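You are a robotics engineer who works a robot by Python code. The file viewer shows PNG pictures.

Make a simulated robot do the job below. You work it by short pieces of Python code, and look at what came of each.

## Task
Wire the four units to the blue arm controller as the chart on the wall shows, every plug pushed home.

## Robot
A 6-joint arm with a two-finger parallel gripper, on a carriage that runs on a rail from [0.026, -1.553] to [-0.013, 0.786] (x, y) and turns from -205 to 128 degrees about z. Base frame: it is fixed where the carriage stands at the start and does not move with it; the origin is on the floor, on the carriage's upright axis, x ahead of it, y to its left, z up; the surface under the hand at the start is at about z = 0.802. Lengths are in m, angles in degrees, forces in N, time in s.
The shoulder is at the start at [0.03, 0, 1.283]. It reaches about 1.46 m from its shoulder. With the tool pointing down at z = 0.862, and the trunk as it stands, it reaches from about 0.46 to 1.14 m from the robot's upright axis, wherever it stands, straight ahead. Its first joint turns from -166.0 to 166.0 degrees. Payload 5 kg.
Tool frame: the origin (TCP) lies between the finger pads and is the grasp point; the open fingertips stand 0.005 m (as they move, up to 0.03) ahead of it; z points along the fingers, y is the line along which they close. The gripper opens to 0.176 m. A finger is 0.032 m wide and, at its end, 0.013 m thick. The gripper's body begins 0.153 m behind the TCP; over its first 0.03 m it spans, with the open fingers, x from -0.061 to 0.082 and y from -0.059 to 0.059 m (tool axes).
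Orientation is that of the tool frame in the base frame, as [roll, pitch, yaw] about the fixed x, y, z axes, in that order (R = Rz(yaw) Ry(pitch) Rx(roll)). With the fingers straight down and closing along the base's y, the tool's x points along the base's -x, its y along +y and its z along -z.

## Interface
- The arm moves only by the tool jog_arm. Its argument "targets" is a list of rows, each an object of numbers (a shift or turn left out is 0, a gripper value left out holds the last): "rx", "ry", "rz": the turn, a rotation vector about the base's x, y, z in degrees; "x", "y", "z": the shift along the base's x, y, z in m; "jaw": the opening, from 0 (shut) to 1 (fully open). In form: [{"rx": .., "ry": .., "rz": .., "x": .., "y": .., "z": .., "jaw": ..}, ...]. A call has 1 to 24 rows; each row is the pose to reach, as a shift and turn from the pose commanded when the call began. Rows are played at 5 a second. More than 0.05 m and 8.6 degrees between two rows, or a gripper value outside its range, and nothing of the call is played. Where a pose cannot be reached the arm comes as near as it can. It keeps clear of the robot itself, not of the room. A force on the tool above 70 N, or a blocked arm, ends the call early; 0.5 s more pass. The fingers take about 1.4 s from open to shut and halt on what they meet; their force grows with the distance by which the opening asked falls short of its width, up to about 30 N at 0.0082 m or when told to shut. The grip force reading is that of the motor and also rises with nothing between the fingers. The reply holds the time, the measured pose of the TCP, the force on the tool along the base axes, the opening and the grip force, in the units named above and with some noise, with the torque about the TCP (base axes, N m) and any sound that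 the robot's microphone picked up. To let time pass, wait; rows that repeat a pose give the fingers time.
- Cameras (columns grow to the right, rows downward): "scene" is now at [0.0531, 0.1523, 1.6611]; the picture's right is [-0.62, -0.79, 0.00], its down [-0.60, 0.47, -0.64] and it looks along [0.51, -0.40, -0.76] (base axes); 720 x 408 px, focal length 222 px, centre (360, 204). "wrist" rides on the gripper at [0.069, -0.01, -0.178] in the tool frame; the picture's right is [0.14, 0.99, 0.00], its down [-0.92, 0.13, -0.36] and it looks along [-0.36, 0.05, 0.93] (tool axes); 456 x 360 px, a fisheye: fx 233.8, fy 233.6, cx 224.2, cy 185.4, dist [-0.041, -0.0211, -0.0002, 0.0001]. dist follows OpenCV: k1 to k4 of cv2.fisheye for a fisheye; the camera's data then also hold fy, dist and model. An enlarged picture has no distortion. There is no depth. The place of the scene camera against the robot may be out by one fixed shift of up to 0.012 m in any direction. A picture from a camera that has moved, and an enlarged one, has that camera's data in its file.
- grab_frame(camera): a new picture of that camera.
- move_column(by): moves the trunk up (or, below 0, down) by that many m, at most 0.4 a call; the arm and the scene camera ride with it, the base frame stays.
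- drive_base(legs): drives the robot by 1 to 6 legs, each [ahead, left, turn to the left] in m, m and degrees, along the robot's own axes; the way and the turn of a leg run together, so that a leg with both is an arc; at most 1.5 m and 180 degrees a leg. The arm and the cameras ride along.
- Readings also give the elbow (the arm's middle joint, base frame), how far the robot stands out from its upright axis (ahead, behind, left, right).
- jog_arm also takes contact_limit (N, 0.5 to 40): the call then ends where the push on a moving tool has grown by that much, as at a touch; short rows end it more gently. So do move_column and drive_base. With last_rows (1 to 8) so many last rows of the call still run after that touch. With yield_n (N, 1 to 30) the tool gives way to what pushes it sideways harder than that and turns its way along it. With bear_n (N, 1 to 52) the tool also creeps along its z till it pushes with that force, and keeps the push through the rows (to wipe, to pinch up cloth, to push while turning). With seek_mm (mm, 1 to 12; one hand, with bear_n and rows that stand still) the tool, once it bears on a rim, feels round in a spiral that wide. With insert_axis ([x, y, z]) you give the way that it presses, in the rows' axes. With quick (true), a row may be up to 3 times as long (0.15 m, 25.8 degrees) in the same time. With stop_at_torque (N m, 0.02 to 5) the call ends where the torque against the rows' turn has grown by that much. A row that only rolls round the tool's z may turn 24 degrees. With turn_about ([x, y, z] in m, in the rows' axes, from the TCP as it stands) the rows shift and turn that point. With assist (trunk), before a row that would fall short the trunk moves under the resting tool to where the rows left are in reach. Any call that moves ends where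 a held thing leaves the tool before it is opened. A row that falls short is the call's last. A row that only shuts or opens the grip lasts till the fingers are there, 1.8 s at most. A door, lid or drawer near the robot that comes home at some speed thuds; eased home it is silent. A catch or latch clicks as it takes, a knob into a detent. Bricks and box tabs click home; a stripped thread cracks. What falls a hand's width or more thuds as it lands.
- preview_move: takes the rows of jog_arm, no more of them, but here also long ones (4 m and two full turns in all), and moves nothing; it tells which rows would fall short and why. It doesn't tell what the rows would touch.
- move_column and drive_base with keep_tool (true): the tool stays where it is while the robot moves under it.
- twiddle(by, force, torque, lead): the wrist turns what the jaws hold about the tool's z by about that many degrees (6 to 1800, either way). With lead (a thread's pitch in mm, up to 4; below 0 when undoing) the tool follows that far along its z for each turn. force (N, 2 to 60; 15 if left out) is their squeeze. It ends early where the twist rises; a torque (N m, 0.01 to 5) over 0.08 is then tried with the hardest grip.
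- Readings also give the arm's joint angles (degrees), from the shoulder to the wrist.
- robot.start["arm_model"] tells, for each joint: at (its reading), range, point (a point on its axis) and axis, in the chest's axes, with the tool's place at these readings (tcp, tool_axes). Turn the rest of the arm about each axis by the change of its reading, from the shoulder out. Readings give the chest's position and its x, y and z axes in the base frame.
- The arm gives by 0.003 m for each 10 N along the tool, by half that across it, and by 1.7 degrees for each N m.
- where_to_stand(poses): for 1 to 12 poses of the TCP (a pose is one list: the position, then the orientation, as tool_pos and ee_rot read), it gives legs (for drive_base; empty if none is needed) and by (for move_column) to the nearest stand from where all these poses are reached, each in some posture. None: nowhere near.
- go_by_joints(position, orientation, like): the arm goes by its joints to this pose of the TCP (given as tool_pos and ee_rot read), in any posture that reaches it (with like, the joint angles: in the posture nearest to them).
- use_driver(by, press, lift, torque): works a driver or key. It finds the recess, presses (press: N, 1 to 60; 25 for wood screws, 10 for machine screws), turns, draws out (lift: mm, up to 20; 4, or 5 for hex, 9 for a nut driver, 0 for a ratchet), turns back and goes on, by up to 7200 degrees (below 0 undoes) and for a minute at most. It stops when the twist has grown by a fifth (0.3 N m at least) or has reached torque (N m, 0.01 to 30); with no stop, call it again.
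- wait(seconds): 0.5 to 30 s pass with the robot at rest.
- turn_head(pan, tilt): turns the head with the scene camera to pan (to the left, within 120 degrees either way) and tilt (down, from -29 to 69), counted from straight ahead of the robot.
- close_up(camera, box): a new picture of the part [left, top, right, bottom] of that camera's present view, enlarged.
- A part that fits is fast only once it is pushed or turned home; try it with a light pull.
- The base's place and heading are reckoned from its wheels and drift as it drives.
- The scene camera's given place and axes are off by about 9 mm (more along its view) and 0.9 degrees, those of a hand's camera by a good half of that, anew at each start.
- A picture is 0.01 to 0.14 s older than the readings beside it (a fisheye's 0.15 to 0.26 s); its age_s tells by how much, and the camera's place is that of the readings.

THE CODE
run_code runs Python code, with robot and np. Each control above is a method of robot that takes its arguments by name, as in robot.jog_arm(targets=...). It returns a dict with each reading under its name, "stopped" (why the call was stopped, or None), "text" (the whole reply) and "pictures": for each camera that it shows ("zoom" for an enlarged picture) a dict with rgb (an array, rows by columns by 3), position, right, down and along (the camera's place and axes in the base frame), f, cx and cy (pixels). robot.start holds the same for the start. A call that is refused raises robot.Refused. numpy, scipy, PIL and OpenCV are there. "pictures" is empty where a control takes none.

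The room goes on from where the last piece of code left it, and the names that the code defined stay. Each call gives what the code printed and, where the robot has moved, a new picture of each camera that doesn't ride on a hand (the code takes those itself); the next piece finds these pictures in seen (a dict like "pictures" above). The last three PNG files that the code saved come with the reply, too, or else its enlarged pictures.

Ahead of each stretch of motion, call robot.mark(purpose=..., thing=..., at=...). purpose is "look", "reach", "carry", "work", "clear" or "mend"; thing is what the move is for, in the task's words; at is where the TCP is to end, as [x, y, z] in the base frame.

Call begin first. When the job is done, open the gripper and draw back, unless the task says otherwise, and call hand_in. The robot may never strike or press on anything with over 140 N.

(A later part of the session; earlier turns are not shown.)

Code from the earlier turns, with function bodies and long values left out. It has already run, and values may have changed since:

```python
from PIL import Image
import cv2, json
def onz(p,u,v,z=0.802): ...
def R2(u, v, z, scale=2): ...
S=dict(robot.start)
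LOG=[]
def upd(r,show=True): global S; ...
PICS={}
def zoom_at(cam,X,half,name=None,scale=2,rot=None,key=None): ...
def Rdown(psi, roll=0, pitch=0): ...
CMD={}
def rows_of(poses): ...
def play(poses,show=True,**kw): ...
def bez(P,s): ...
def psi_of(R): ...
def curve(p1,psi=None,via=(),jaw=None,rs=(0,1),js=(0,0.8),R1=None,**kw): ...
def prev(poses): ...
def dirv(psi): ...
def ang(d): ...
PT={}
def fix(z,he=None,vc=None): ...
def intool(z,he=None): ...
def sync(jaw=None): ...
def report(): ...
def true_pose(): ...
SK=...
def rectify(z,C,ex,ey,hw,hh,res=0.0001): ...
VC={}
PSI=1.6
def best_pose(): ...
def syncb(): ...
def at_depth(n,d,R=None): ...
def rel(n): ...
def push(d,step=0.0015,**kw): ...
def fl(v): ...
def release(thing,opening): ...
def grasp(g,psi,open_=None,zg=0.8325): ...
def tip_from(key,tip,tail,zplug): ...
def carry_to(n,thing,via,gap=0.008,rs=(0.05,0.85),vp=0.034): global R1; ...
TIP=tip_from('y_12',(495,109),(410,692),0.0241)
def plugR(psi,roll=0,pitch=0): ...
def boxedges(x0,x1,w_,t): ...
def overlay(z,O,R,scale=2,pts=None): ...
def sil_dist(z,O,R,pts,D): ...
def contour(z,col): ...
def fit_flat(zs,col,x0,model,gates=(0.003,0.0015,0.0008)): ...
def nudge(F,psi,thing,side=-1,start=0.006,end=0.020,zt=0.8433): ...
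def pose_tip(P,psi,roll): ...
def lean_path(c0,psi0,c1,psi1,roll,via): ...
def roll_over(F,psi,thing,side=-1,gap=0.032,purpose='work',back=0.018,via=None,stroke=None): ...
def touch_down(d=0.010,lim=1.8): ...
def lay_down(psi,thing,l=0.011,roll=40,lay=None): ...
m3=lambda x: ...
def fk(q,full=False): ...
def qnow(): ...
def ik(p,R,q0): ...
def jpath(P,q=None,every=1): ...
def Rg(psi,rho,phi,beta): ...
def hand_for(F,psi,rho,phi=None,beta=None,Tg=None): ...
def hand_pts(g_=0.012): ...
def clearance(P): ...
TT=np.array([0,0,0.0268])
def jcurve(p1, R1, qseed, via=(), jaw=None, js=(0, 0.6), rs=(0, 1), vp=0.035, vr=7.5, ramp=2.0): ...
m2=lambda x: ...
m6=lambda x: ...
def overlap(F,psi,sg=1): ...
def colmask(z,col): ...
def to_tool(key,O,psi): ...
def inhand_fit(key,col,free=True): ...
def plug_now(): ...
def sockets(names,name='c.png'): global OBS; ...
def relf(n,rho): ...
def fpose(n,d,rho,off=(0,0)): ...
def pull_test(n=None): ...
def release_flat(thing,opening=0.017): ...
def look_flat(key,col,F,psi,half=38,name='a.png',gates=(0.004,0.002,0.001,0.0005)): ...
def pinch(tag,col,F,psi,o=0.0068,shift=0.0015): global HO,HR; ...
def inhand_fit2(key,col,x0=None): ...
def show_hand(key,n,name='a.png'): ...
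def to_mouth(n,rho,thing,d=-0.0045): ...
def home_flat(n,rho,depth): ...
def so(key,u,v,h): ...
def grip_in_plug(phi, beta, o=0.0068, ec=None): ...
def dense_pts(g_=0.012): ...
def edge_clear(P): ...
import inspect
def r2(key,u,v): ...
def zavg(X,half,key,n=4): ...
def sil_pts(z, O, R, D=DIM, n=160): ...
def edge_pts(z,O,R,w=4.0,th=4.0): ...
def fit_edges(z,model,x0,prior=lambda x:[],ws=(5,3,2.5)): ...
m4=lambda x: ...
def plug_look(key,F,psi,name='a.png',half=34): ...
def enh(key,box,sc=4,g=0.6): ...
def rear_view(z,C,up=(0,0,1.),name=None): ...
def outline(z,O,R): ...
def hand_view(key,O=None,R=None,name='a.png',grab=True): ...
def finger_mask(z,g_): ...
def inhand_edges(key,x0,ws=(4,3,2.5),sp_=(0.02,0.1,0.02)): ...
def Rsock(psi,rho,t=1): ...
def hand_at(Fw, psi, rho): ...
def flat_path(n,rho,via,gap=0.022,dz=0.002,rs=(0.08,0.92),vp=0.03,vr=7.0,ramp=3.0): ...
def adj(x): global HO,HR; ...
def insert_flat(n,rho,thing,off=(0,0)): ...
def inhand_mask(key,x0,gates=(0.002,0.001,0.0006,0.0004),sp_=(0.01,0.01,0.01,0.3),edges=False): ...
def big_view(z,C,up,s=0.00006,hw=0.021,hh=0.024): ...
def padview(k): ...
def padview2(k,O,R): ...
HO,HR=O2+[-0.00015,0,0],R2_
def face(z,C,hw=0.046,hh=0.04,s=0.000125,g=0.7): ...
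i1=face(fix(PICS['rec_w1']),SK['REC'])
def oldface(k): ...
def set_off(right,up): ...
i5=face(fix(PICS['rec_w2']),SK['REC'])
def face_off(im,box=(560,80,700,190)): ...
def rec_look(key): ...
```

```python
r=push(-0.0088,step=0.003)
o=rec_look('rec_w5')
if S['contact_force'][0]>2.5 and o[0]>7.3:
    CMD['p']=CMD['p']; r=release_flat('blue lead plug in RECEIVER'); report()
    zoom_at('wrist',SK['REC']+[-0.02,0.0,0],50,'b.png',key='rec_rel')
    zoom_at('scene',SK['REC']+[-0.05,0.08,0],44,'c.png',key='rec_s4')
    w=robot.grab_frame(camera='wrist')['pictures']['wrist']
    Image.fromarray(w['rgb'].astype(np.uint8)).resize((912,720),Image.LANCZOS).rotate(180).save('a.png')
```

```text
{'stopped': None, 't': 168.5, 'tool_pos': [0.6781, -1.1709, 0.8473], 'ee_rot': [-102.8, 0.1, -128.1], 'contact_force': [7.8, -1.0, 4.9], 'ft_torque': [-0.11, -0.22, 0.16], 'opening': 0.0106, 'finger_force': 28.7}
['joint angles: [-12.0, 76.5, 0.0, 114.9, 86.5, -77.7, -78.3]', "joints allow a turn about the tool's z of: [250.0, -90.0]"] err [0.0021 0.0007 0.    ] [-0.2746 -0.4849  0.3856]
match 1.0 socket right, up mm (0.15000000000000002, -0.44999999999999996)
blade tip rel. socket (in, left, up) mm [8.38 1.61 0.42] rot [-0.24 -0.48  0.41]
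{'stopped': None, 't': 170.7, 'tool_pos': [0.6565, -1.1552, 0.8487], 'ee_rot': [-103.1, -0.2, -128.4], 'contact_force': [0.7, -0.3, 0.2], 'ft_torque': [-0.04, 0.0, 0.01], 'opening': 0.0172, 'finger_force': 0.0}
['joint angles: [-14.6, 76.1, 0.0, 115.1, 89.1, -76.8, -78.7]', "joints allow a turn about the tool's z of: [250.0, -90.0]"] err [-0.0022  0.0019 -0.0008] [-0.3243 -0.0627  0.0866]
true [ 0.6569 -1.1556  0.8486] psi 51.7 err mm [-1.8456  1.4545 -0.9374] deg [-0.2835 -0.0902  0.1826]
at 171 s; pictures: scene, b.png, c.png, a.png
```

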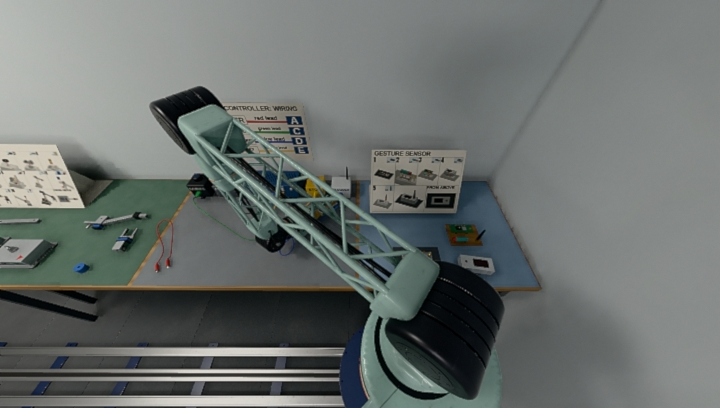

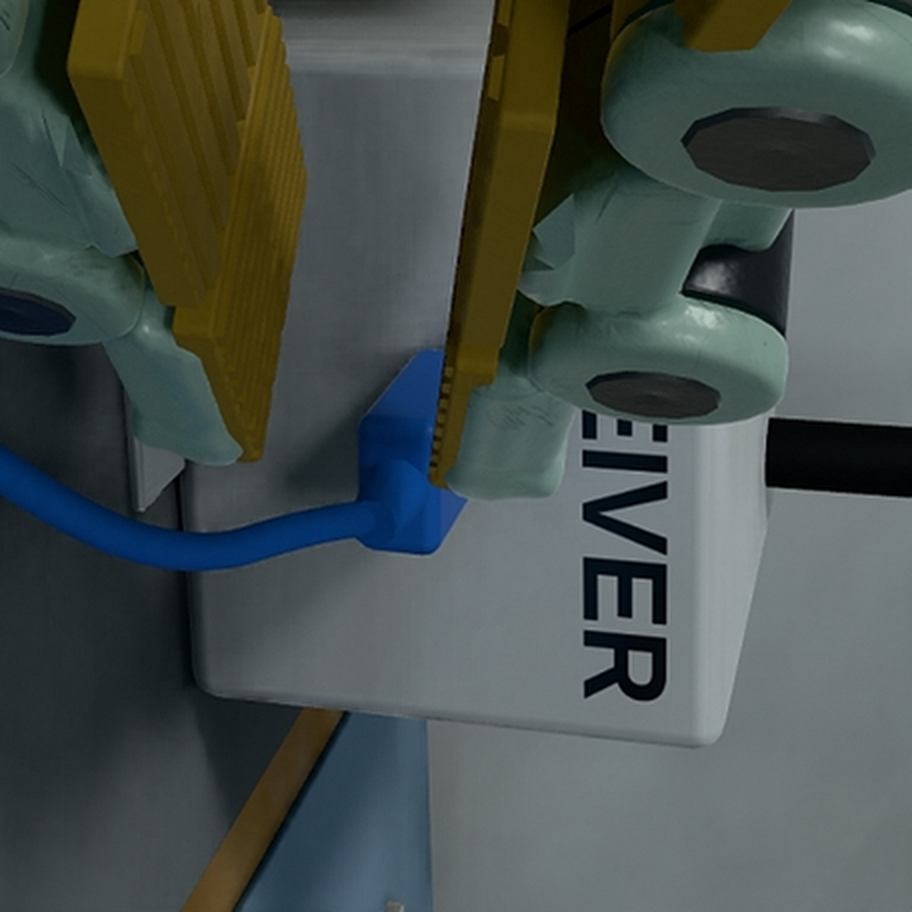

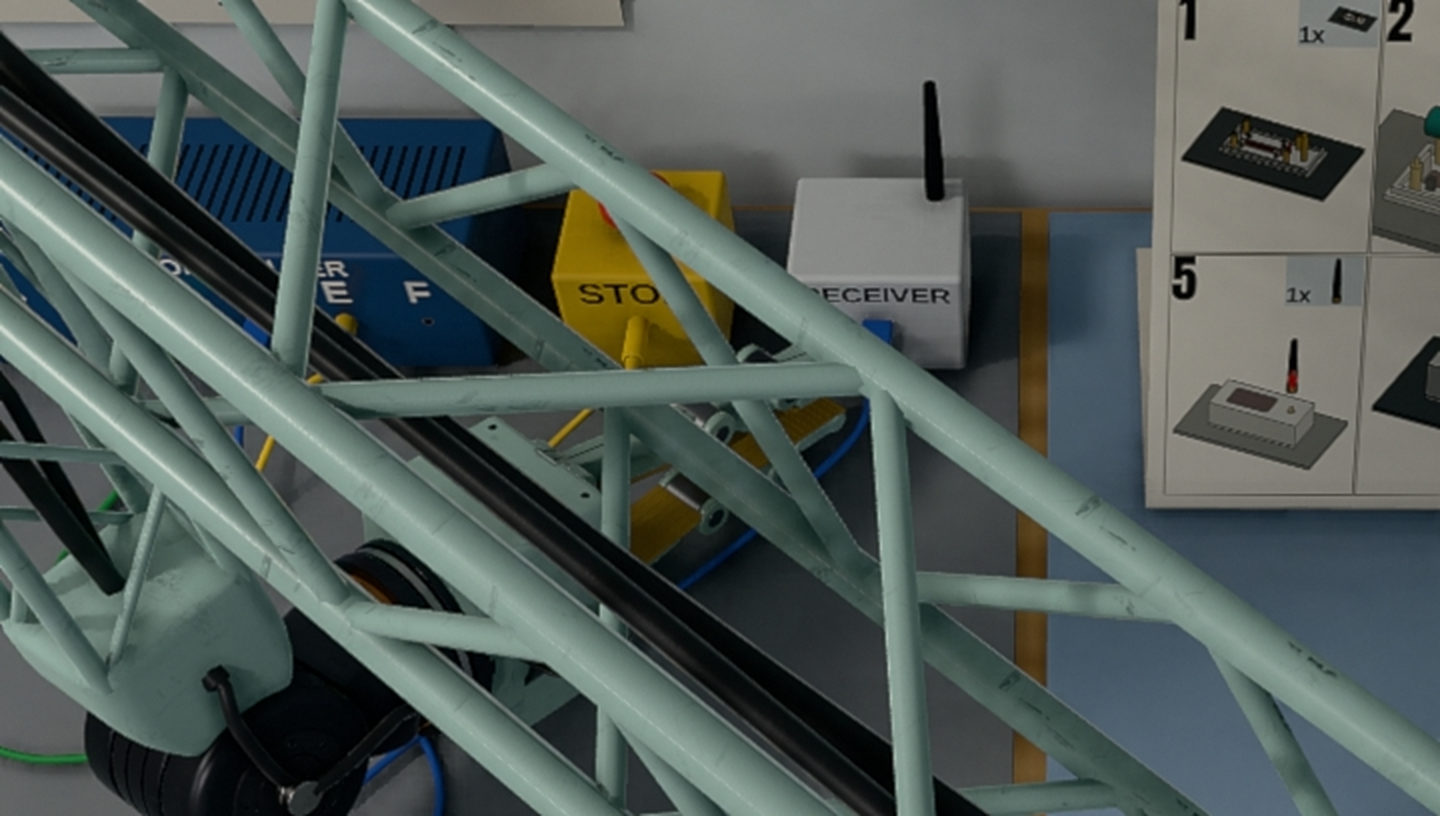

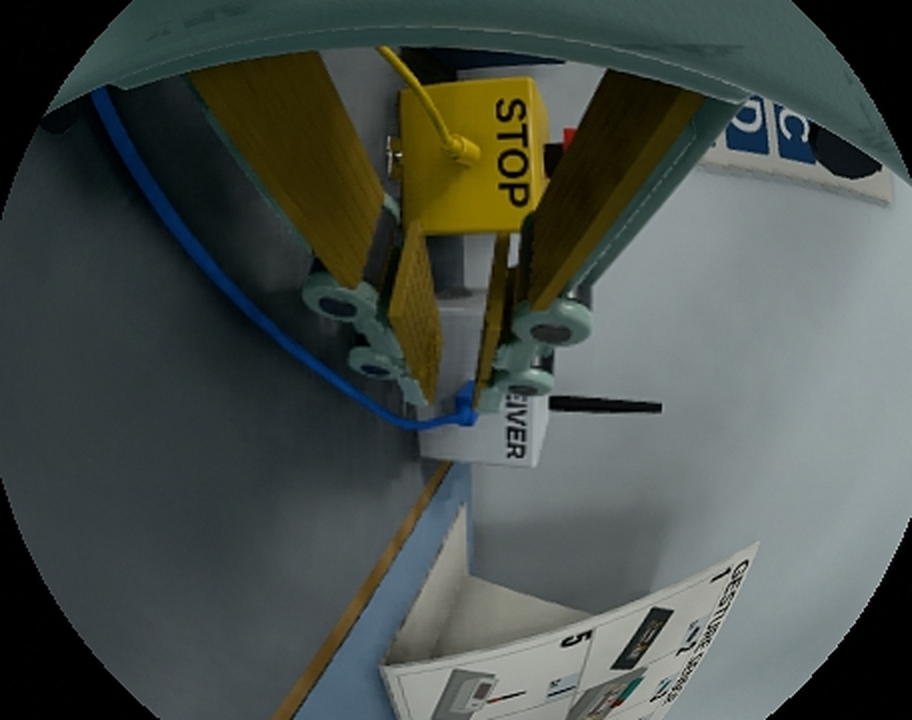

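```python
z=zoom_at('scene',np.array([0.40,-0.47,0.81]),34,'a.png',key='red_s1')
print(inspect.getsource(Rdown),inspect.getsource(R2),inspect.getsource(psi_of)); print({k:PT[k] for k in ('r1tip','r2tip')})
for s_,c_,kw in LOG:
    if 28<s_['t']<62: print(s_['t'],s_['tool_pos'],s_['ee_rot'],np.round(c_['p'],4),s_['contact_force'],s_['opening'],s_['finger_force'],kw,bool(s_['stopped']))
print(TIP)
```

```text
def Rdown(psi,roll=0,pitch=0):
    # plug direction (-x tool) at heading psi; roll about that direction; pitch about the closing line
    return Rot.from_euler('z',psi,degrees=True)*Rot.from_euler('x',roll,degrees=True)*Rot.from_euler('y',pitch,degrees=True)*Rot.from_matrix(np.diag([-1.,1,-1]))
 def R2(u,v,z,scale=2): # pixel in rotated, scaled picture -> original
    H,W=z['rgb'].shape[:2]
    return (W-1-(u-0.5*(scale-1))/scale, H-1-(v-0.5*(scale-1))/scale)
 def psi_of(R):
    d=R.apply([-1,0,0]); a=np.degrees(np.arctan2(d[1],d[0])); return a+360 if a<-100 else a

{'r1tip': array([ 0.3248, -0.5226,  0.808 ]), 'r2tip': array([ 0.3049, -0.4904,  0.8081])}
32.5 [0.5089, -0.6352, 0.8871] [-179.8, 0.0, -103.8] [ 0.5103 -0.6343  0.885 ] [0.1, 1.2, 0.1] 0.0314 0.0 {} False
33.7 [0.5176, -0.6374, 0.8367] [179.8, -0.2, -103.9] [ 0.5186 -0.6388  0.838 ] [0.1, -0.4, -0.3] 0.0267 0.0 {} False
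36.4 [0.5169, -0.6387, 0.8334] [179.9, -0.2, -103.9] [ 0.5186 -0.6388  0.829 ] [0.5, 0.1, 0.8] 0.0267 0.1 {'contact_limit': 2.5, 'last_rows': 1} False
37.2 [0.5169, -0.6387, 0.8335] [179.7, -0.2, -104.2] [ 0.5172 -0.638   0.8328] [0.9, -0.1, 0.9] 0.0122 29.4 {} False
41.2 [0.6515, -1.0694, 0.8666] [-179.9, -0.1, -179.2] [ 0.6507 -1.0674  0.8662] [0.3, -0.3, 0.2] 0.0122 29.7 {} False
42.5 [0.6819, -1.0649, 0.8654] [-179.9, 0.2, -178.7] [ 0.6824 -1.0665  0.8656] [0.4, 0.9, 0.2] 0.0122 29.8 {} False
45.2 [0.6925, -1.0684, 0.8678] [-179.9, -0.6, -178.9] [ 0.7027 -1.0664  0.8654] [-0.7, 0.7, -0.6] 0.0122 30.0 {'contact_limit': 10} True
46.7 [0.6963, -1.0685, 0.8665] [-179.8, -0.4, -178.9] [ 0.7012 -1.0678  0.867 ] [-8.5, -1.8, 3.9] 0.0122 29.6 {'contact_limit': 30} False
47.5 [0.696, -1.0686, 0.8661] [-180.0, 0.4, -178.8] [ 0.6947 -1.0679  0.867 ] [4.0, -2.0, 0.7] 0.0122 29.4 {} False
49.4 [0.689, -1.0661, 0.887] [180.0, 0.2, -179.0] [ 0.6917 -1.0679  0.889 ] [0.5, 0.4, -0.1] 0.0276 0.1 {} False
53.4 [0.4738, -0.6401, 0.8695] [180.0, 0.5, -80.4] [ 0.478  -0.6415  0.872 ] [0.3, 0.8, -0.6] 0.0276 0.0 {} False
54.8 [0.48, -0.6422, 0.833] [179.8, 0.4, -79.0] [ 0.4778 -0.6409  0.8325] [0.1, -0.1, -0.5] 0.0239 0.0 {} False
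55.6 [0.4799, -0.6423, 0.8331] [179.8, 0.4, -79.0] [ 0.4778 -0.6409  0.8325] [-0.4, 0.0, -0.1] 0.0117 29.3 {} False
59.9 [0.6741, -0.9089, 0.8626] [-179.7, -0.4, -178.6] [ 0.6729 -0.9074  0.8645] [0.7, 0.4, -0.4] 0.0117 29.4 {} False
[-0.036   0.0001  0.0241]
at 171 s; pictures: a.png
```

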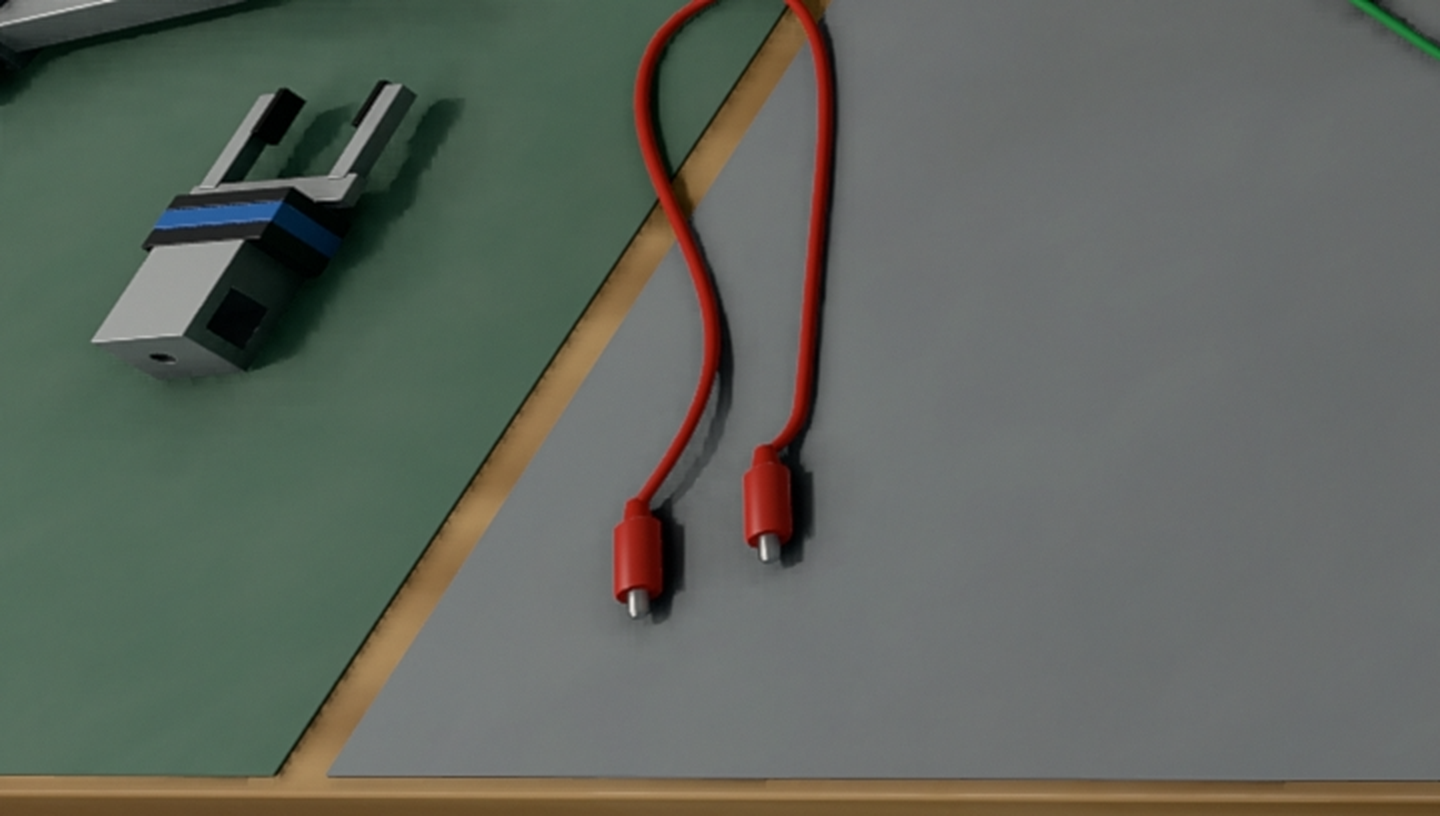

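```python
RD={}
for n,tip,tail,l,r_ in (('r2',(639,611),(637,503),(614,560),(662,560)),('r1',(770,556),(764,450),(744,505),(791,505))):
    a=so('red_s1',*tip,0.809)+[-0.003,0,0]; c=so('red_s1',*tail,0.809)+[-0.003,0,0]; ps=ang(a-c)%360; RD[n]=(a,ps)
    print(n,a,c,np.linalg.norm(a-c),ps,'width',(so('red_s1',*l,0.809)-so('red_s1',*r_,0.809))@dirv(ps-90))
a,ps=RD['r2']; g=a-0.033*dirv(ps); ph=np.array([g[0],g[1],0.870]); Rh=Rdown(ps)
for n in ('A','POW'): print(n,ik(SK[n]+[-0.022,0,0.024],Rdown(PSI),np.array([-12,71,57,0,52,52.])).round())
sync(); R=CMD['R']; t0=CMD['p']+R.apply(TT); t1=ph+Rh.apply(TT)
P=jcurve(ph,Rh,[-33,55,90,0,35,-134],via=[t0+[-0.05,0.03,0.15],t1+[0.03,-0.08,0.15]],jaw=0.027/0.176,js=(0.3,0.8),rs=(0.03,0.97),ramp=2.0,vp=0.046,vr=8.3)
jpath(P); clearance(P); print(len(P)); print(robot.preview_move(targets=rows_of(P[:24]))['text']); prev(P)
```

```text
r2 [ 0.3077 -0.4886  0.809 ] [ 0.3459 -0.465   0.809 ] 0.04487496638172314 211.79907538130425 width 0.013820896541992643
r1 [ 0.3274 -0.5212  0.809 ] [ 0.3658 -0.4972  0.809 ] 0.04536617148929032 211.97479504072066 width 0.013699630026086516
A [-9. 64. 74. -0. 41. 47.]
POW [-13.  72.  54.  -0.  54.  51.]
q0 [-14.  76. 115.  89. -77. -79.] q1 [ -34.   68.   63.   -0.   48. -139.]
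[[ -15   75  116   89  -77  -79]
 [ -17   72  119   88  -75  -79]
 [ -19   67  124   85  -71  -81]
 [ -21   62  128   81  -65  -84]
 [ -21   58  130   77  -60  -87]
 [ -22   54  132   73  -54  -90]
 [ -21   50  133   68  -47  -93]
 [ -21   47  133   64  -41  -96]
 [ -20   45  132   59  -35  -99]
 [ -20   43  131   55  -28 -102]
 [ -19   42  129   50  -22 -105]
 [ -19   42  127   46  -16 -108]
 [ -18   42  124   41  -10 -111]
 [ -18   43  121   37   -4 -114]
 [ -19   43  117   32    2 -115]
 [ -20   44  113   29    7 -119]
 [ -20   46  109   25   13 -121]
 [ -22   48  105   22   18 -124]
 [ -23   49  100   18   23 -126]
 [ -25   52   94   14   28 -129]
 [ -27   54   89   11   33 -131]
 [ -29   57   83    7   38 -134]
 [ -31   60   76    4   43 -136]
 [ -33   64   68    1   47 -138]
 [ -34   67   64    0   48 -138]
 [ -34   68   63    0   48 -139]]
{'body': [33.0, 145.0, 256.0], 'cam': [85.0, 216.0, 300.0], 'wrist': [54.0, 242.0, 332.0], 'finger': [25.0, 34.0, 142.0]} (table, boxes, wall mm)
26
would fall short: row 15 (row 15: the arm can't take that pose from this posture; short by 0.013 m and 3.0 degrees; another posture of the arm reaches the last pose; with assist the robot looks for a place from which the rows are in reach)
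26 would fall short: row 8 (row 8: joint 6 at its end (1 is at the shoulder); short by 0.035 m and 10.0 degrees; another posture of the arm reaches the last pose; with assist the robot looks for a place from which the rows are in reach)
at 171 s; pictures: scene
```

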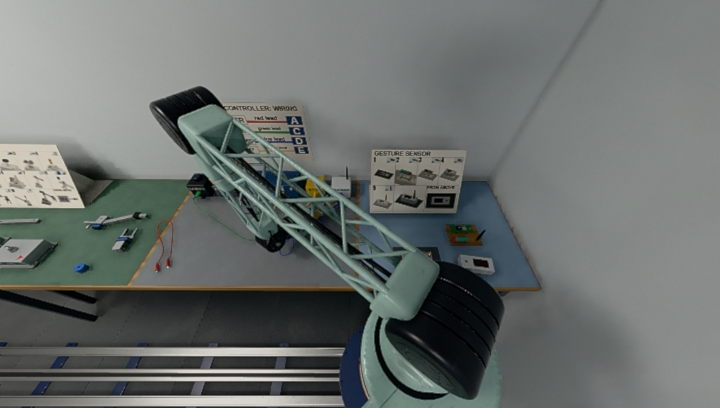

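```python
import io,contextlib
good=[]
for hz in (0.13,0.16):
  for ramp,vp,vr,rs in ((1.3,0.048,8.45,(0,1)),(1.5,0.047,8.4,(0,1)),(2.0,0.046,8.3,(0,1)),(1.2,0.048,8.5,(0.0,0.999)),(1.5,0.046,8.3,(0.02,0.98)),(2.5,0.044,8.0,(0.03,0.97))):
    with contextlib.redirect_stdout(io.StringIO()):
        P=jcurve(ph,Rh,[-33,55,90,0,35,-134],via=[t0+[-0.07,0.08,hz],t1+[0.05,-0.12,hz]],jaw=0.027/0.176,js=(0.3,0.8),rs=rs,ramp=ramp,vp=vp,vr=vr); Q=jpath(P)
    try: tx=robot.preview_move(targets=rows_of(P[:24]))['text']
    except robot.Refused as e: tx=str(e)
    i=np.argmin(np.abs(Q[:,4])); print(hz,ramp,rs,len(P),Q[i-1:i+2,3:5].round(1).tolist(),tx[:120])
    if 'every row' in tx: good.append(P); clearance(P)
```

```text
0.13 1.3 (0, 1) 23 [[37.0, -3.2], [32.5, 2.3], [28.9, 7.7]] would fall short: row 14 (row 14: the arm can't take that pose from this posture; short by 0.02 m and 4.0 degrees; anoth
0.13 1.5 (0, 1) 24 [[39.0, -6.2], [35.8, -0.9], [31.3, 4.4]] every row is in reach
{'body': [35.0, 143.0, 254.0], 'cam': [88.0, 215.0, 317.0], 'wrist': [61.0, 241.0, 354.0], 'finger': [22.0, 33.0, 141.0]} (table, boxes, wall mm)
0.13 2.0 (0, 1) 25 [[37.2, -3.6], [33.3, 1.6], [29.5, 6.7]] every row is in reach
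{'body': [32.0, 142.0, 253.0], 'cam': [84.0, 212.0, 317.0], 'wrist': [57.0, 240.0, 353.0], 'finger': [20.0, 32.0, 140.0]} (table, boxes, wall mm)
0.13 1.2 (0.0, 0.999) 24 [[37.4, -4.0], [32.2, 1.9], [28.8, 7.6]] would fall short: row 14 (row 14: the arm can't take that pose from this posture; short by 0.013 m and 3.0 degrees; anot
0.13 1.5 (0.02, 0.98) 25 [[39.5, -6.9], [36.4, -1.0], [30.9, 4.8]] every row is in reach
{'body': [34.0, 148.0, 260.0], 'cam': [86.0, 206.0, 296.0], 'wrist': [56.0, 247.0, 327.0], 'finger': [26.0, 37.0, 145.0]} (table, boxes, wall mm)
0.13 2.5 (0.03, 0.97) 27 [[39.5, -6.8], [36.6, -1.1], [31.0, 4.5]] every row is in reach
{'body': [29.0, 145.0, 256.0], 'cam': [81.0, 208.0, 295.0], 'wrist': [51.0, 243.0, 325.0], 'finger': [22.0, 34.0, 142.0]} (table, boxes, wall mm)
0.16 1.3 (0, 1) 23 [[36.9, -3.1], [32.4, 2.4], [28.8, 7.8]] would fall short: row 14 (row 14: the arm can't take that pose from this posture; short by 0.016 m and 3.0 degrees; anot
0.16 1.5 (0, 1) 24 [[38.9, -6.1], [36.0, -0.7], [31.2, 4.5]] would fall short: row 15 (row 15: the arm can't take that pose from this posture; short by 0.037 m and 8.0 degrees; anot
0.16 2.0 (0, 1) 25 [[37.2, -3.5], [33.1, 1.7], [29.5, 6.8]] would fall short: row 15 (row 15: the arm can't take that pose from this posture; short by 0.016 m and 3.0 degrees; anot
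0.16 1.2 (0.0, 0.999) 24 [[37.4, -3.8], [32.1, 2.1], [28.7, 7.9]] would fall short: row 14 (row 14: the arm can't take that pose from this posture; short by 0.013 m and 3.0 degrees; anot
0.16 1.5 (0.02, 0.98) 26 [[37.4, -3.9], [32.4, 1.7], [29.1, 7.2]] would fall short: row 15 (row 15: the arm can't take that pose from this posture; short by 0.012 m and 3.0 degrees; anot
0.16 2.5 (0.03, 0.97) 28 [[37.3, -3.9], [32.6, 1.5], [29.3, 6.9]] would fall short: row 16 (row 16: the arm can't take that pose from this posture; short by 0.009 m and 3.0 degrees; anot
at 171 s; pictures: scene
```

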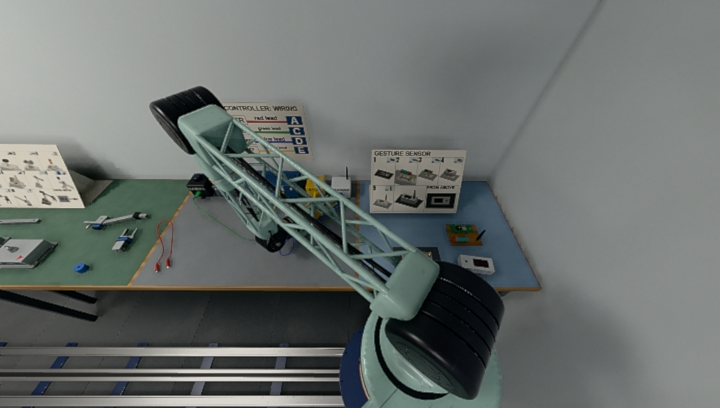

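```python
with contextlib.redirect_stdout(io.StringIO()):
    Pf=jcurve(ph,Rh,[-33,55,90,0,35,-134],via=[t0+[-0.05,0.04,0.15],t1+[0.05,-0.12,0.15]],rs=(0.03,0.97),ramp=2.0,vp=0.046,vr=8.3); Q=jpath(Pf)
for i in (3,5,7,9):
    qs=[Q[i]+(Q[-1]-Q[i])*s for s in np.linspace(0,1,11)]; PP=[(*fk(q),None) for q in qs]
    print(i,Q[i].round()); clearance(PP); print(np.round([p+R.apply(TT) for p,R,_ in PP],3).T)
```

```text
3 [-20.  62. 127.  81. -65. -84.]
{'body': [83.0, 185.0, 299.0], 'cam': [118.0, 202.0, 318.0], 'wrist': [183.0, 261.0, 378.0], 'finger': [-50.0, 77.0, 189.0]} (table, boxes, wall mm)
[[ 0.625  0.624  0.605  0.568  0.52   0.466  0.415  0.372  0.344  0.332  0.336]
 [-1.091 -0.971 -0.849 -0.735 -0.638 -0.563 -0.511 -0.48  -0.466 -0.465 -0.471]
 [ 0.916  0.849  0.802  0.775  0.763  0.762  0.769  0.78   0.795  0.816  0.843]]
5 [-21.  54. 132.  72. -53. -90.]
{'body': [143.0, 206.0, 321.0], 'cam': [172.0, 214.0, 331.0], 'wrist': [259.0, 269.0, 386.0], 'finger': [-4.0, 108.0, 219.0]} (table, boxes, wall mm)
[[ 0.594  0.583  0.556  0.519  0.476  0.431  0.391  0.359  0.338  0.331  0.336]
 [-1.032 -0.917 -0.806 -0.709 -0.627 -0.564 -0.52  -0.492 -0.477 -0.471 -0.471]
 [ 0.935  0.883  0.847  0.825  0.812  0.807  0.807  0.81   0.816  0.827  0.843]]
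7 [-20.  47. 133.  63. -40. -96.]
{'body': [187.0, 211.0, 326.0], 'cam': [211.0, 213.0, 329.0], 'wrist': [314.0, 264.0, 381.0], 'finger': [27.0, 138.0, 250.0]} (table, boxes, wall mm)
[[ 0.565  0.547  0.52   0.486  0.449  0.413  0.381  0.357  0.34   0.334  0.336]
 [-0.973 -0.868 -0.773 -0.69  -0.622 -0.57  -0.531 -0.504 -0.487 -0.477 -0.471]
 [ 0.947  0.911  0.884  0.866  0.853  0.845  0.839  0.836  0.834  0.836  0.843]]
9 [ -19.   43.  131.   54.  -27. -102.]
{'body': [212.0, 209.0, 321.0], 'cam': [231.0, 203.0, 319.0], 'wrist': [345.0, 266.0, 368.0], 'finger': [39.0, 161.0, 274.0]} (table, boxes, wall mm)
[[ 0.536  0.517  0.492  0.464  0.434  0.406  0.38   0.36   0.346  0.338  0.336]
 [-0.913 -0.824 -0.745 -0.678 -0.622 -0.576 -0.541 -0.515 -0.496 -0.482 -0.471]
 [ 0.953  0.929  0.91   0.894  0.882  0.871  0.862  0.854  0.847  0.844  0.843]]
at 171 s; pictures: none, as the robot has not moved
```

```python
pm,Rm,_=Pf[10]; ph=np.array([g[0],g[1],0.878])
P=jcurve(pm,Rm,Q[10],via=[t0+[-0.035,0.035,0.11]],jaw=0.028/0.176,js=(0.35,0.9),ramp=2.0,vp=0.046,vr=8.2)
clearance(P); tx=robot.preview_move(targets=rows_of(P))['text']; print(len(P),tx); assert 'every row' in tx
robot.mark(purpose='reach',thing='red lead plug',at=[float(g[0]),float(g[1]),0.8335])
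r=play(P)
if not r['stopped']:
    q=ik(ph,Rh,Q[-1]); e=Rh.as_euler('xyz',degrees=True)
    r=upd(robot.go_by_joints(position=fl(ph),orientation=fl(e),like=fl([q[0],q[1],0,*q[2:]]))); print(r['text']); sync()
    z=zoom_at('wrist',np.array([g[0],g[1],0.809])+0.008*dirv(ps),44,'a.png',key='r2_h')
    zoom_at('scene',np.array([0.6,-1.0,0.82]),50,'b.png',key='blue_done')
```

```text
q0 [-14.  76. 115.  89. -77. -79.] q1 [ -18.   42.  129.   49.  -21. -105.]
{'body': [33.0, 142.0, 252.0], 'cam': [86.0, 219.0, 328.0], 'wrist': [58.0, 239.0, 352.0], 'finger': [21.0, 32.0, 140.0]} (table, boxes, wall mm)
12 every row is in reach
{'stopped': None, 't': 173.6, 'tool_pos': [0.5115, -0.8893, 0.9778], 'ee_rot': [-152.7, -0.9, -68.8], 'contact_force': [-0.3, 0.7, 0.6], 'ft_torque': [-0.07, -0.03, -0.04], 'opening': 0.0265, 'finger_force': 0.1}
['joint angles: [-18.0, 42.3, 0.0, 129.2, 50.3, -21.1, -106.0]', "joints allow a turn about the tool's z of: [280.0, -60.0]"] err [ 0.0014 -0.0015 -0.0008] [-0.3755 -0.067  -0.2718]
{'stopped': None, 't': 177.3, 'tool_pos': [0.3342, -0.4727, 0.8795], 'ee_rot': [-179.9, 0.2, 31.9], 'contact_force': [-0.9, 0.2, -0.3], 'ft_torque': [-0.01, 0.02, 0.0], 'opening': 0.0261, 'finger_force': 0.1}
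t: 177.3
tool_pos: [0.3342, -0.4727, 0.8795]
ee_rot: [-179.9, 0.2, 31.9]
contact_force: [-0.9, 0.2, -0.3]
ft_torque: [-0.01, 0.02, 0.0]
opening: 0.0261
finger_force: 0.1
joint angles: [-34.4, 67.7, 0.0, 63.4, 0.3, 48.8, -138.8]
elbow: [0.226, -0.841, 1.4874]
trunk travel left (down, up): [-0.25, 0.1]
robot x, y, heading: [0.0225, -1.4518, 39.2]
stands out: [1.622, 0.311, 2.029, 0.346]
chest position: [0.0242, -1.4497, 1.2823]
chest axes: [[0.7785, 0.6276, 0.0001], [-0.6276, 0.7785, 0.0], [0.0, -0.0001, 1.0]]
head pan, tilt: [-38.3, 49.9]
at 177 s; pictures: scene, a.png, b.png
```

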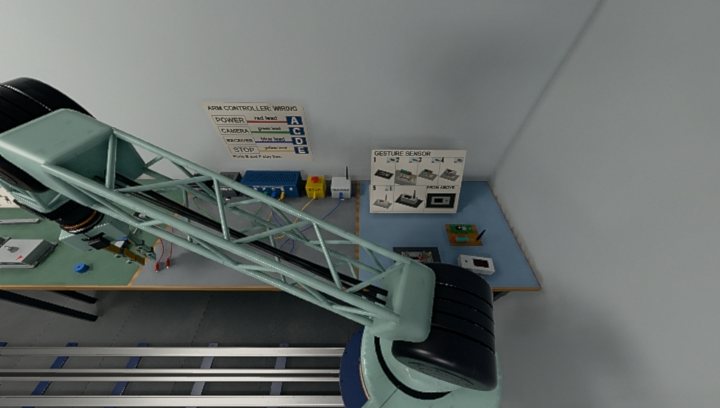

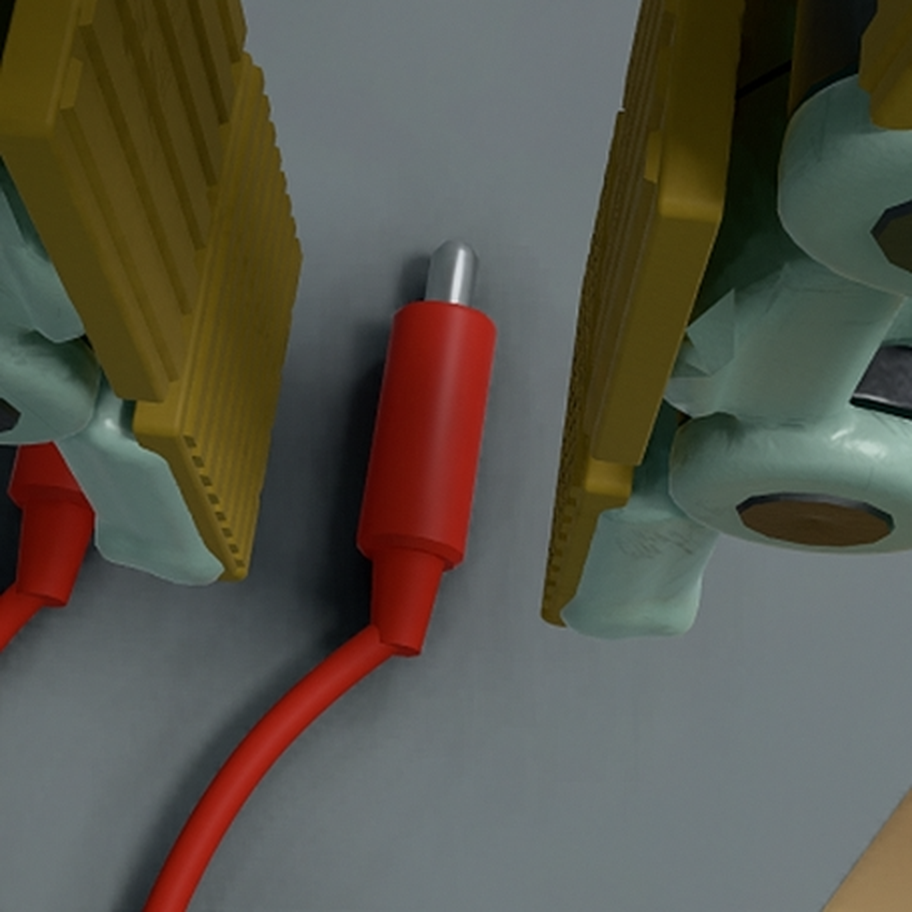

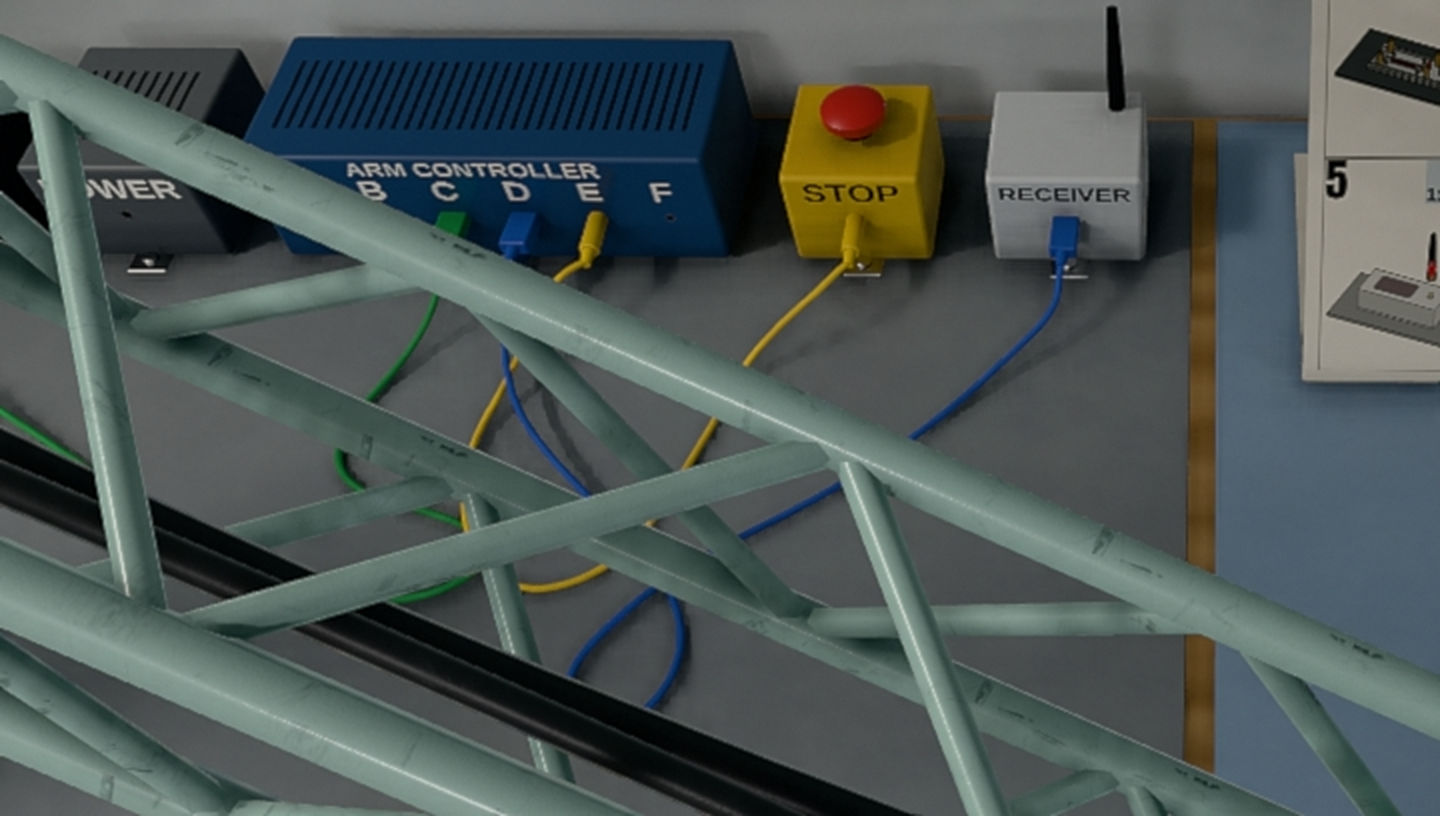

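```python
def red_axis(z,T,ex,up,name=None,rng=(-0.032,-0.014)):
    # T: rough tip, ex: rough forward; the picture is laid on the plane through the plug's axis
    ex=np.array(ex,float); ey=np.cross(ex,up); im,X=rectify(z,T-0.022*ex,ey,-ex,0.014,0.032)
    c=im.astype(np.float32); k=c[...,0]-np.maximum(c[...,1],c[...,2]); m=(k/(c[...,0]+10)>0.36)&(k>12)
    s_=(X[:,0]-T)@ex; lat=(X[0]-T)@ey; rows=[]
    for i in np.where((s_>rng[0])&(s_<rng[1]))[0]:
        j=np.where(m[i]&(np.abs(lat)<0.0115))[0]
        if len(j)>60: rows.append((s_[i],lat[j[0]],lat[j[-1]]))
    rows=np.array(rows); L=np.polyfit(rows[:,0],rows[:,1],1); Rr=np.polyfit(rows[:,0],rows[:,2],1); mid=(L+Rr)/2
    print('width',(rows[:,2]-rows[:,1]).mean()*1e3,'edge slopes deg',np.degrees([L[0],Rr[0]]),'edges at -22',np.polyval(L,-.022)*1e3,np.polyval(Rr,-.022)*1e3,'right of rough tip mm',mid[1]*1e3)
    if name:
        v=(255*(im/255.)**0.7).astype(np.uint8); v=cv2.resize(v,None,fx=1.5,fy=1.5,interpolation=cv2.INTER_CUBIC)
        for t in np.arange(0.005,-0.051,-0.005): cv2.drawMarker(v,(int((np.polyval(mid,t)+0.014)*15000),int((0.010-t)*15000)),(0,255,0) if abs(t)>1e-6 else (0,0,255),cv2.MARKER_CROSS,9,1)
        Image.fromarray(v).save(name)
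    d=ex+mid[0]*ey; return T+mid[1]*ey,d/np.linalg.norm(d)
z=fix(PICS['r2_h']); T=onz(z,*R2(455,240,z),0.8085); c=onz(z,*R2(400,650,z),0.8085); print(T,c,np.linalg.norm(T-c),ang(T-c)%360)
T,d=red_axis(z,T,(T-c)/np.linalg.norm(T-c),[0,0,1.],'a.png'); print(T,ang(d)%360)
```

```text
[ 0.304  -0.4923  0.8085] [ 0.3444 -0.4664  0.8085] 0.0479740703742011 212.6838905682616
width 11.943888888888841 edge slopes deg [1.6425 1.0449] edges at -22 -6.176655692391102 5.757325328970952 right of rough tip mm 0.3062756395086877
[ 0.3038 -0.4921  0.8085] 211.34044448343806
at 177 s; pictures: a.png
```

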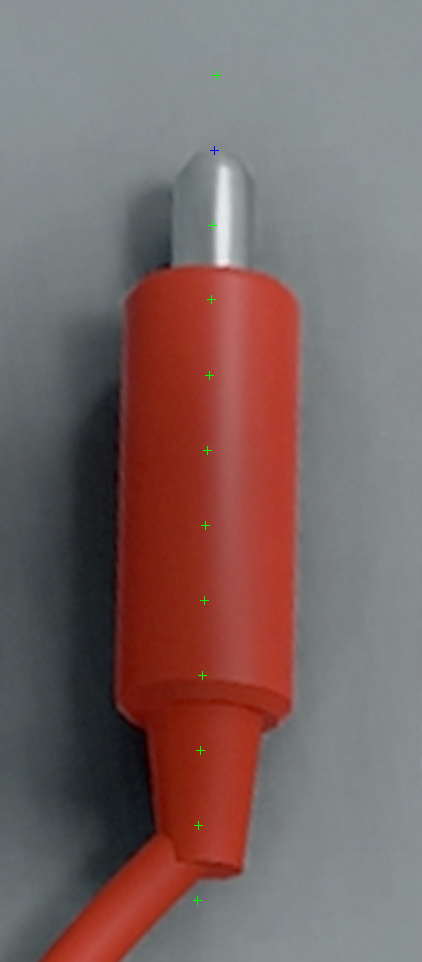

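```python
ps=211.5; g=T-0.032*dirv(ps)
r=grasp(g,ps,0.023)
z=zoom_at('wrist',T-0.022*dirv(ps),36,'b.png',key='r2_g0')
p,R=true_pose()
if not r['stopped'] and p[2]<0.8348 and abs(S['contact_force'][2])<3:
    r=play([(CMD['p'],CMD['R'],0.0)])
    z=zoom_at('wrist',T-0.022*dirv(ps),36,'a.png',key='r2_g1'); print(true_pose()[0])
```

```text
{'stopped': None, 't': 178.9, 'tool_pos': [0.331, -0.4755, 0.8307], 'ee_rot': [179.8, -0.1, 31.3], 'contact_force': [0.3, -0.5, 0.3], 'ft_torque': [-0.04, -0.01, -0.02], 'opening': 0.0231, 'finger_force': 0.1}
['joint angles: [-34.7, 70.4, 0.0, 63.6, -0.3, 46.0, -137.5]', "joints allow a turn about the tool's z of: [310.0, -30.0]"] err [-0.0001 -0.0001 -0.0018] [-0.1186 -0.1896 -0.2002]
true [ 0.3311 -0.4753  0.8306] psi 211.26 err mm [ 0.0002  0.02   -1.9472] deg [-0.2141 -0.1718 -0.2395]
{'stopped': None, 't': 179.6, 'tool_pos': [0.331, -0.4755, 0.8308], 'ee_rot': [179.8, -0.1, 31.3], 'contact_force': [0.7, -0.6, 0.0], 'ft_torque': [0.0, -0.02, -0.02], 'opening': 0.0117, 'finger_force': 29.8}
['mean force: [0.1, 0.12, -0.04]', 'joint angles: [-34.7, 70.4, 0.0, 63.6, -0.3, 46.1, -137.5]', "joints allow a turn about the tool's z of: [310.0, -30.0]"] err [-0.0001 -0.0001 -0.0017] [-0.1186 -0.1896 -0.2002]
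[ 0.3311 -0.4753  0.8307]
at 180 s; pictures: scene, b.png, a.png
```

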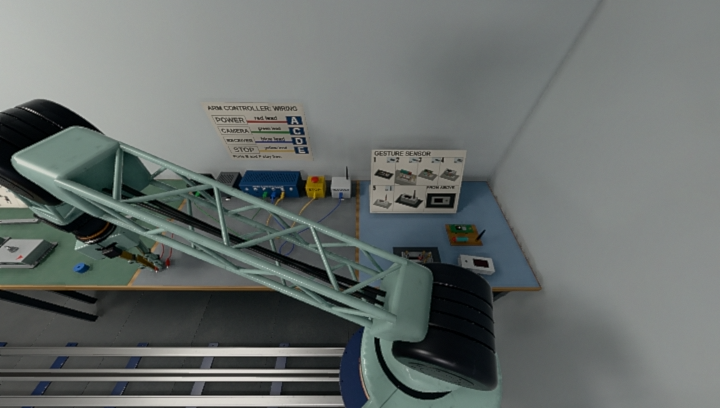

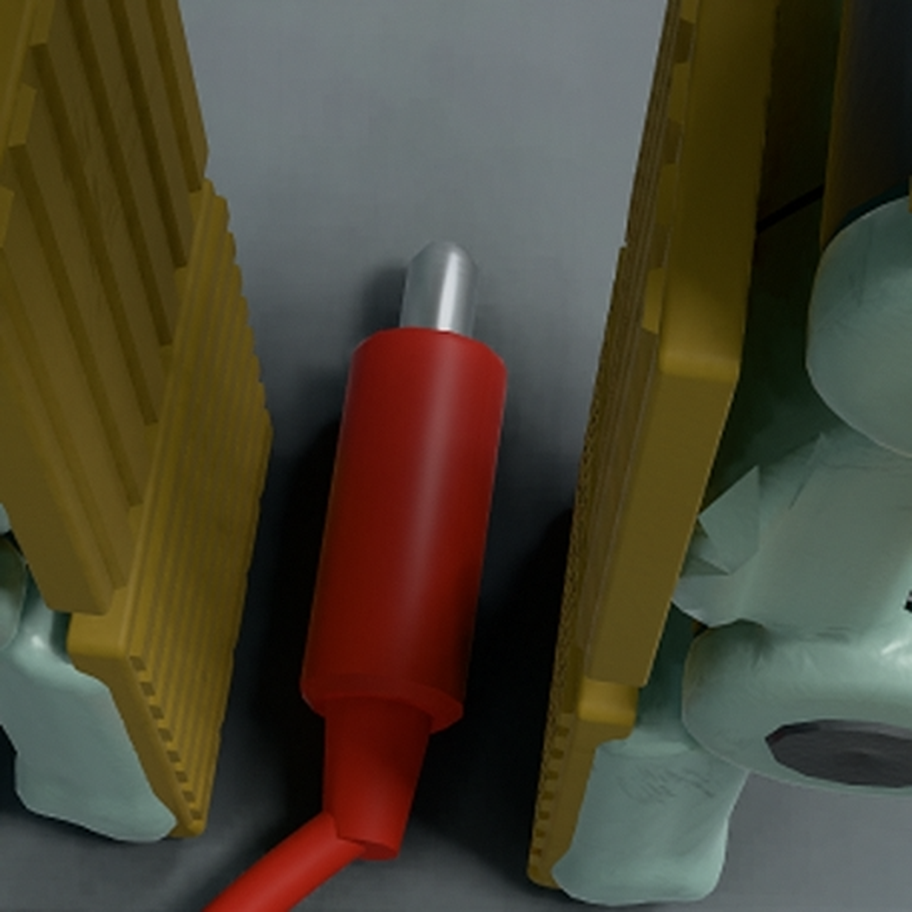

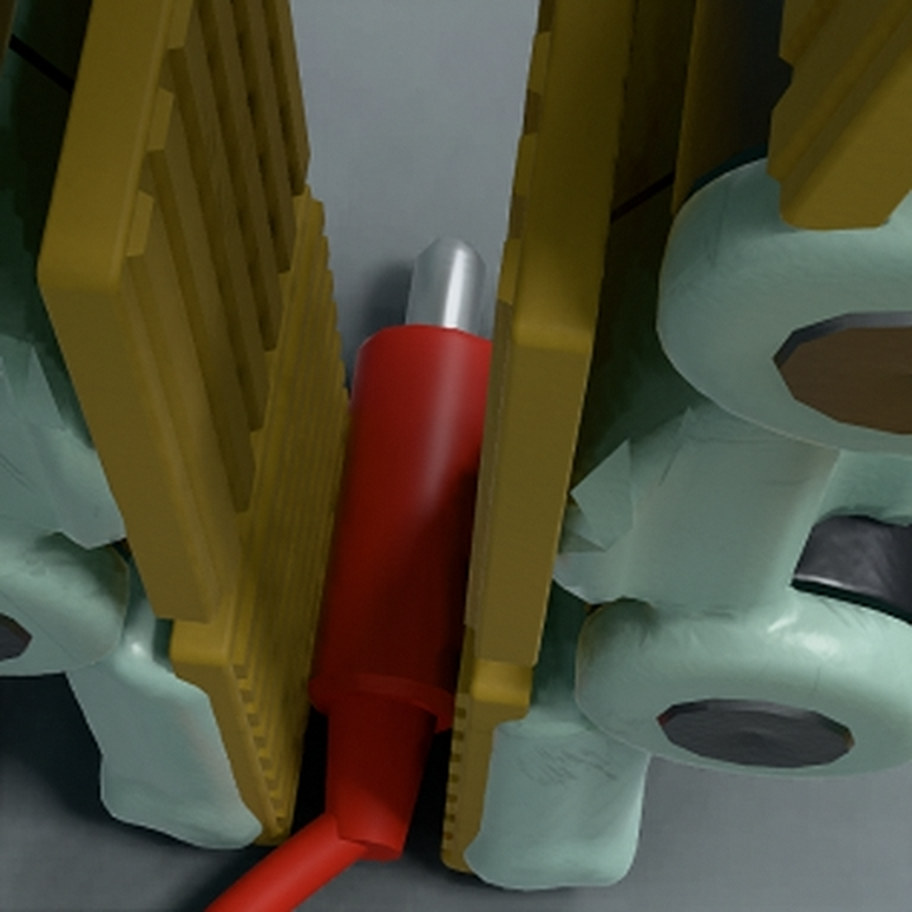

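```python
TIP=tip_from('r2_g1',(452,237),(368,848),0.0235)
T0=tip_from('r2_g0',(445,240),(364,847),0.0235)
Tt,dt=red_axis(intool(PICS['r2_g0']),T0,[-1,0,0],[0,0,-1.],'b.png')
red_axis(fix(PICS['r2_h']),T,dirv(ps),[0,0,1.],'c.png')
Image.fromarray(np.concatenate([np.array(Image.open('b.png')),np.array(Image.open('c.png'))],1)).save('a.png'); print(Tt,dt)
sync(); R1=Rdown(PSI); tgt=at_depth('A',-0.008); p0=CMD['p']
P=curve(tgt,R1=R1,via=[p0+[0.01,0,0.12],np.array([0.50,-0.62,0.93]),tgt+[-0.06,0,0.006]],rs=(0.03,0.9),vp=0.034,vr=8.4,ramp=2.0)
print(len(P)); jpath(P,every=2); clearance(P); prev(P)
```

```text
tip [-0.032  -0.0001  0.0235] tail [ 0.016  -0.0007  0.0235] len 0.048010085798848814 yaw -0.7417813994173678
tip [-0.0316  0.0004  0.0235] tail [ 0.016  -0.0004  0.0235] len 0.04765632158576362 yaw -0.9936085743796679
width 11.871666666666597 edge slopes deg [-0.101  -0.3521] edges at -22 -5.620564146355735 6.246939788950833 right of rough tip mm 0.22619233789785906
width 11.940555555555488 edge slopes deg [0.425 0.   ] edges at -22 -6.033509504751552 5.899999999999894 right of rough tip mm 0.014831099039352112
[-0.0316  0.0002  0.0235] [-1.     0.004  0.   ]
30
[[ -34   68   65    0   47 -136]
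 [ -32   65   68    0   47 -122]
 [ -31   64   70    0   47 -108]
 [ -29   63   72    0   46  -93]
 [ -28   62   74    0   45  -79]
 [ -26   61   75    0   44  -64]
 [ -25   61   77    0   43  -49]
 [ -23   60   78    0   42  -35]
 [ -22   60   79    0   41  -20]
 [ -20   60   80    0   40   -5]
 [ -18   60   80    0   39    9]
 [ -16   60   81    0   39   23]
 [ -14   61   81    0   38   38]
 [ -11   62   79    0   38   49]
 [  -9   64   77    0   40   47]]
{'body': [189.0, 126.0, 96.0], 'cam': [202.0, 138.0, 212.0], 'wrist': [326.0, 263.0, 87.0], 'finger': [9.0, 21.0, 137.0]} (table, boxes, wall mm)
30 would fall short: row 13, 14, 15 (row 13: joint 6 at its end (1 is at the shoulder); short by 0.016 m and 147.0 degrees; another posture of the arm reaches the last pose; with assist the robot looks for a place from which the rows are in reach)
at 180 s; pictures: scene, b.png, c.png, a.png
```

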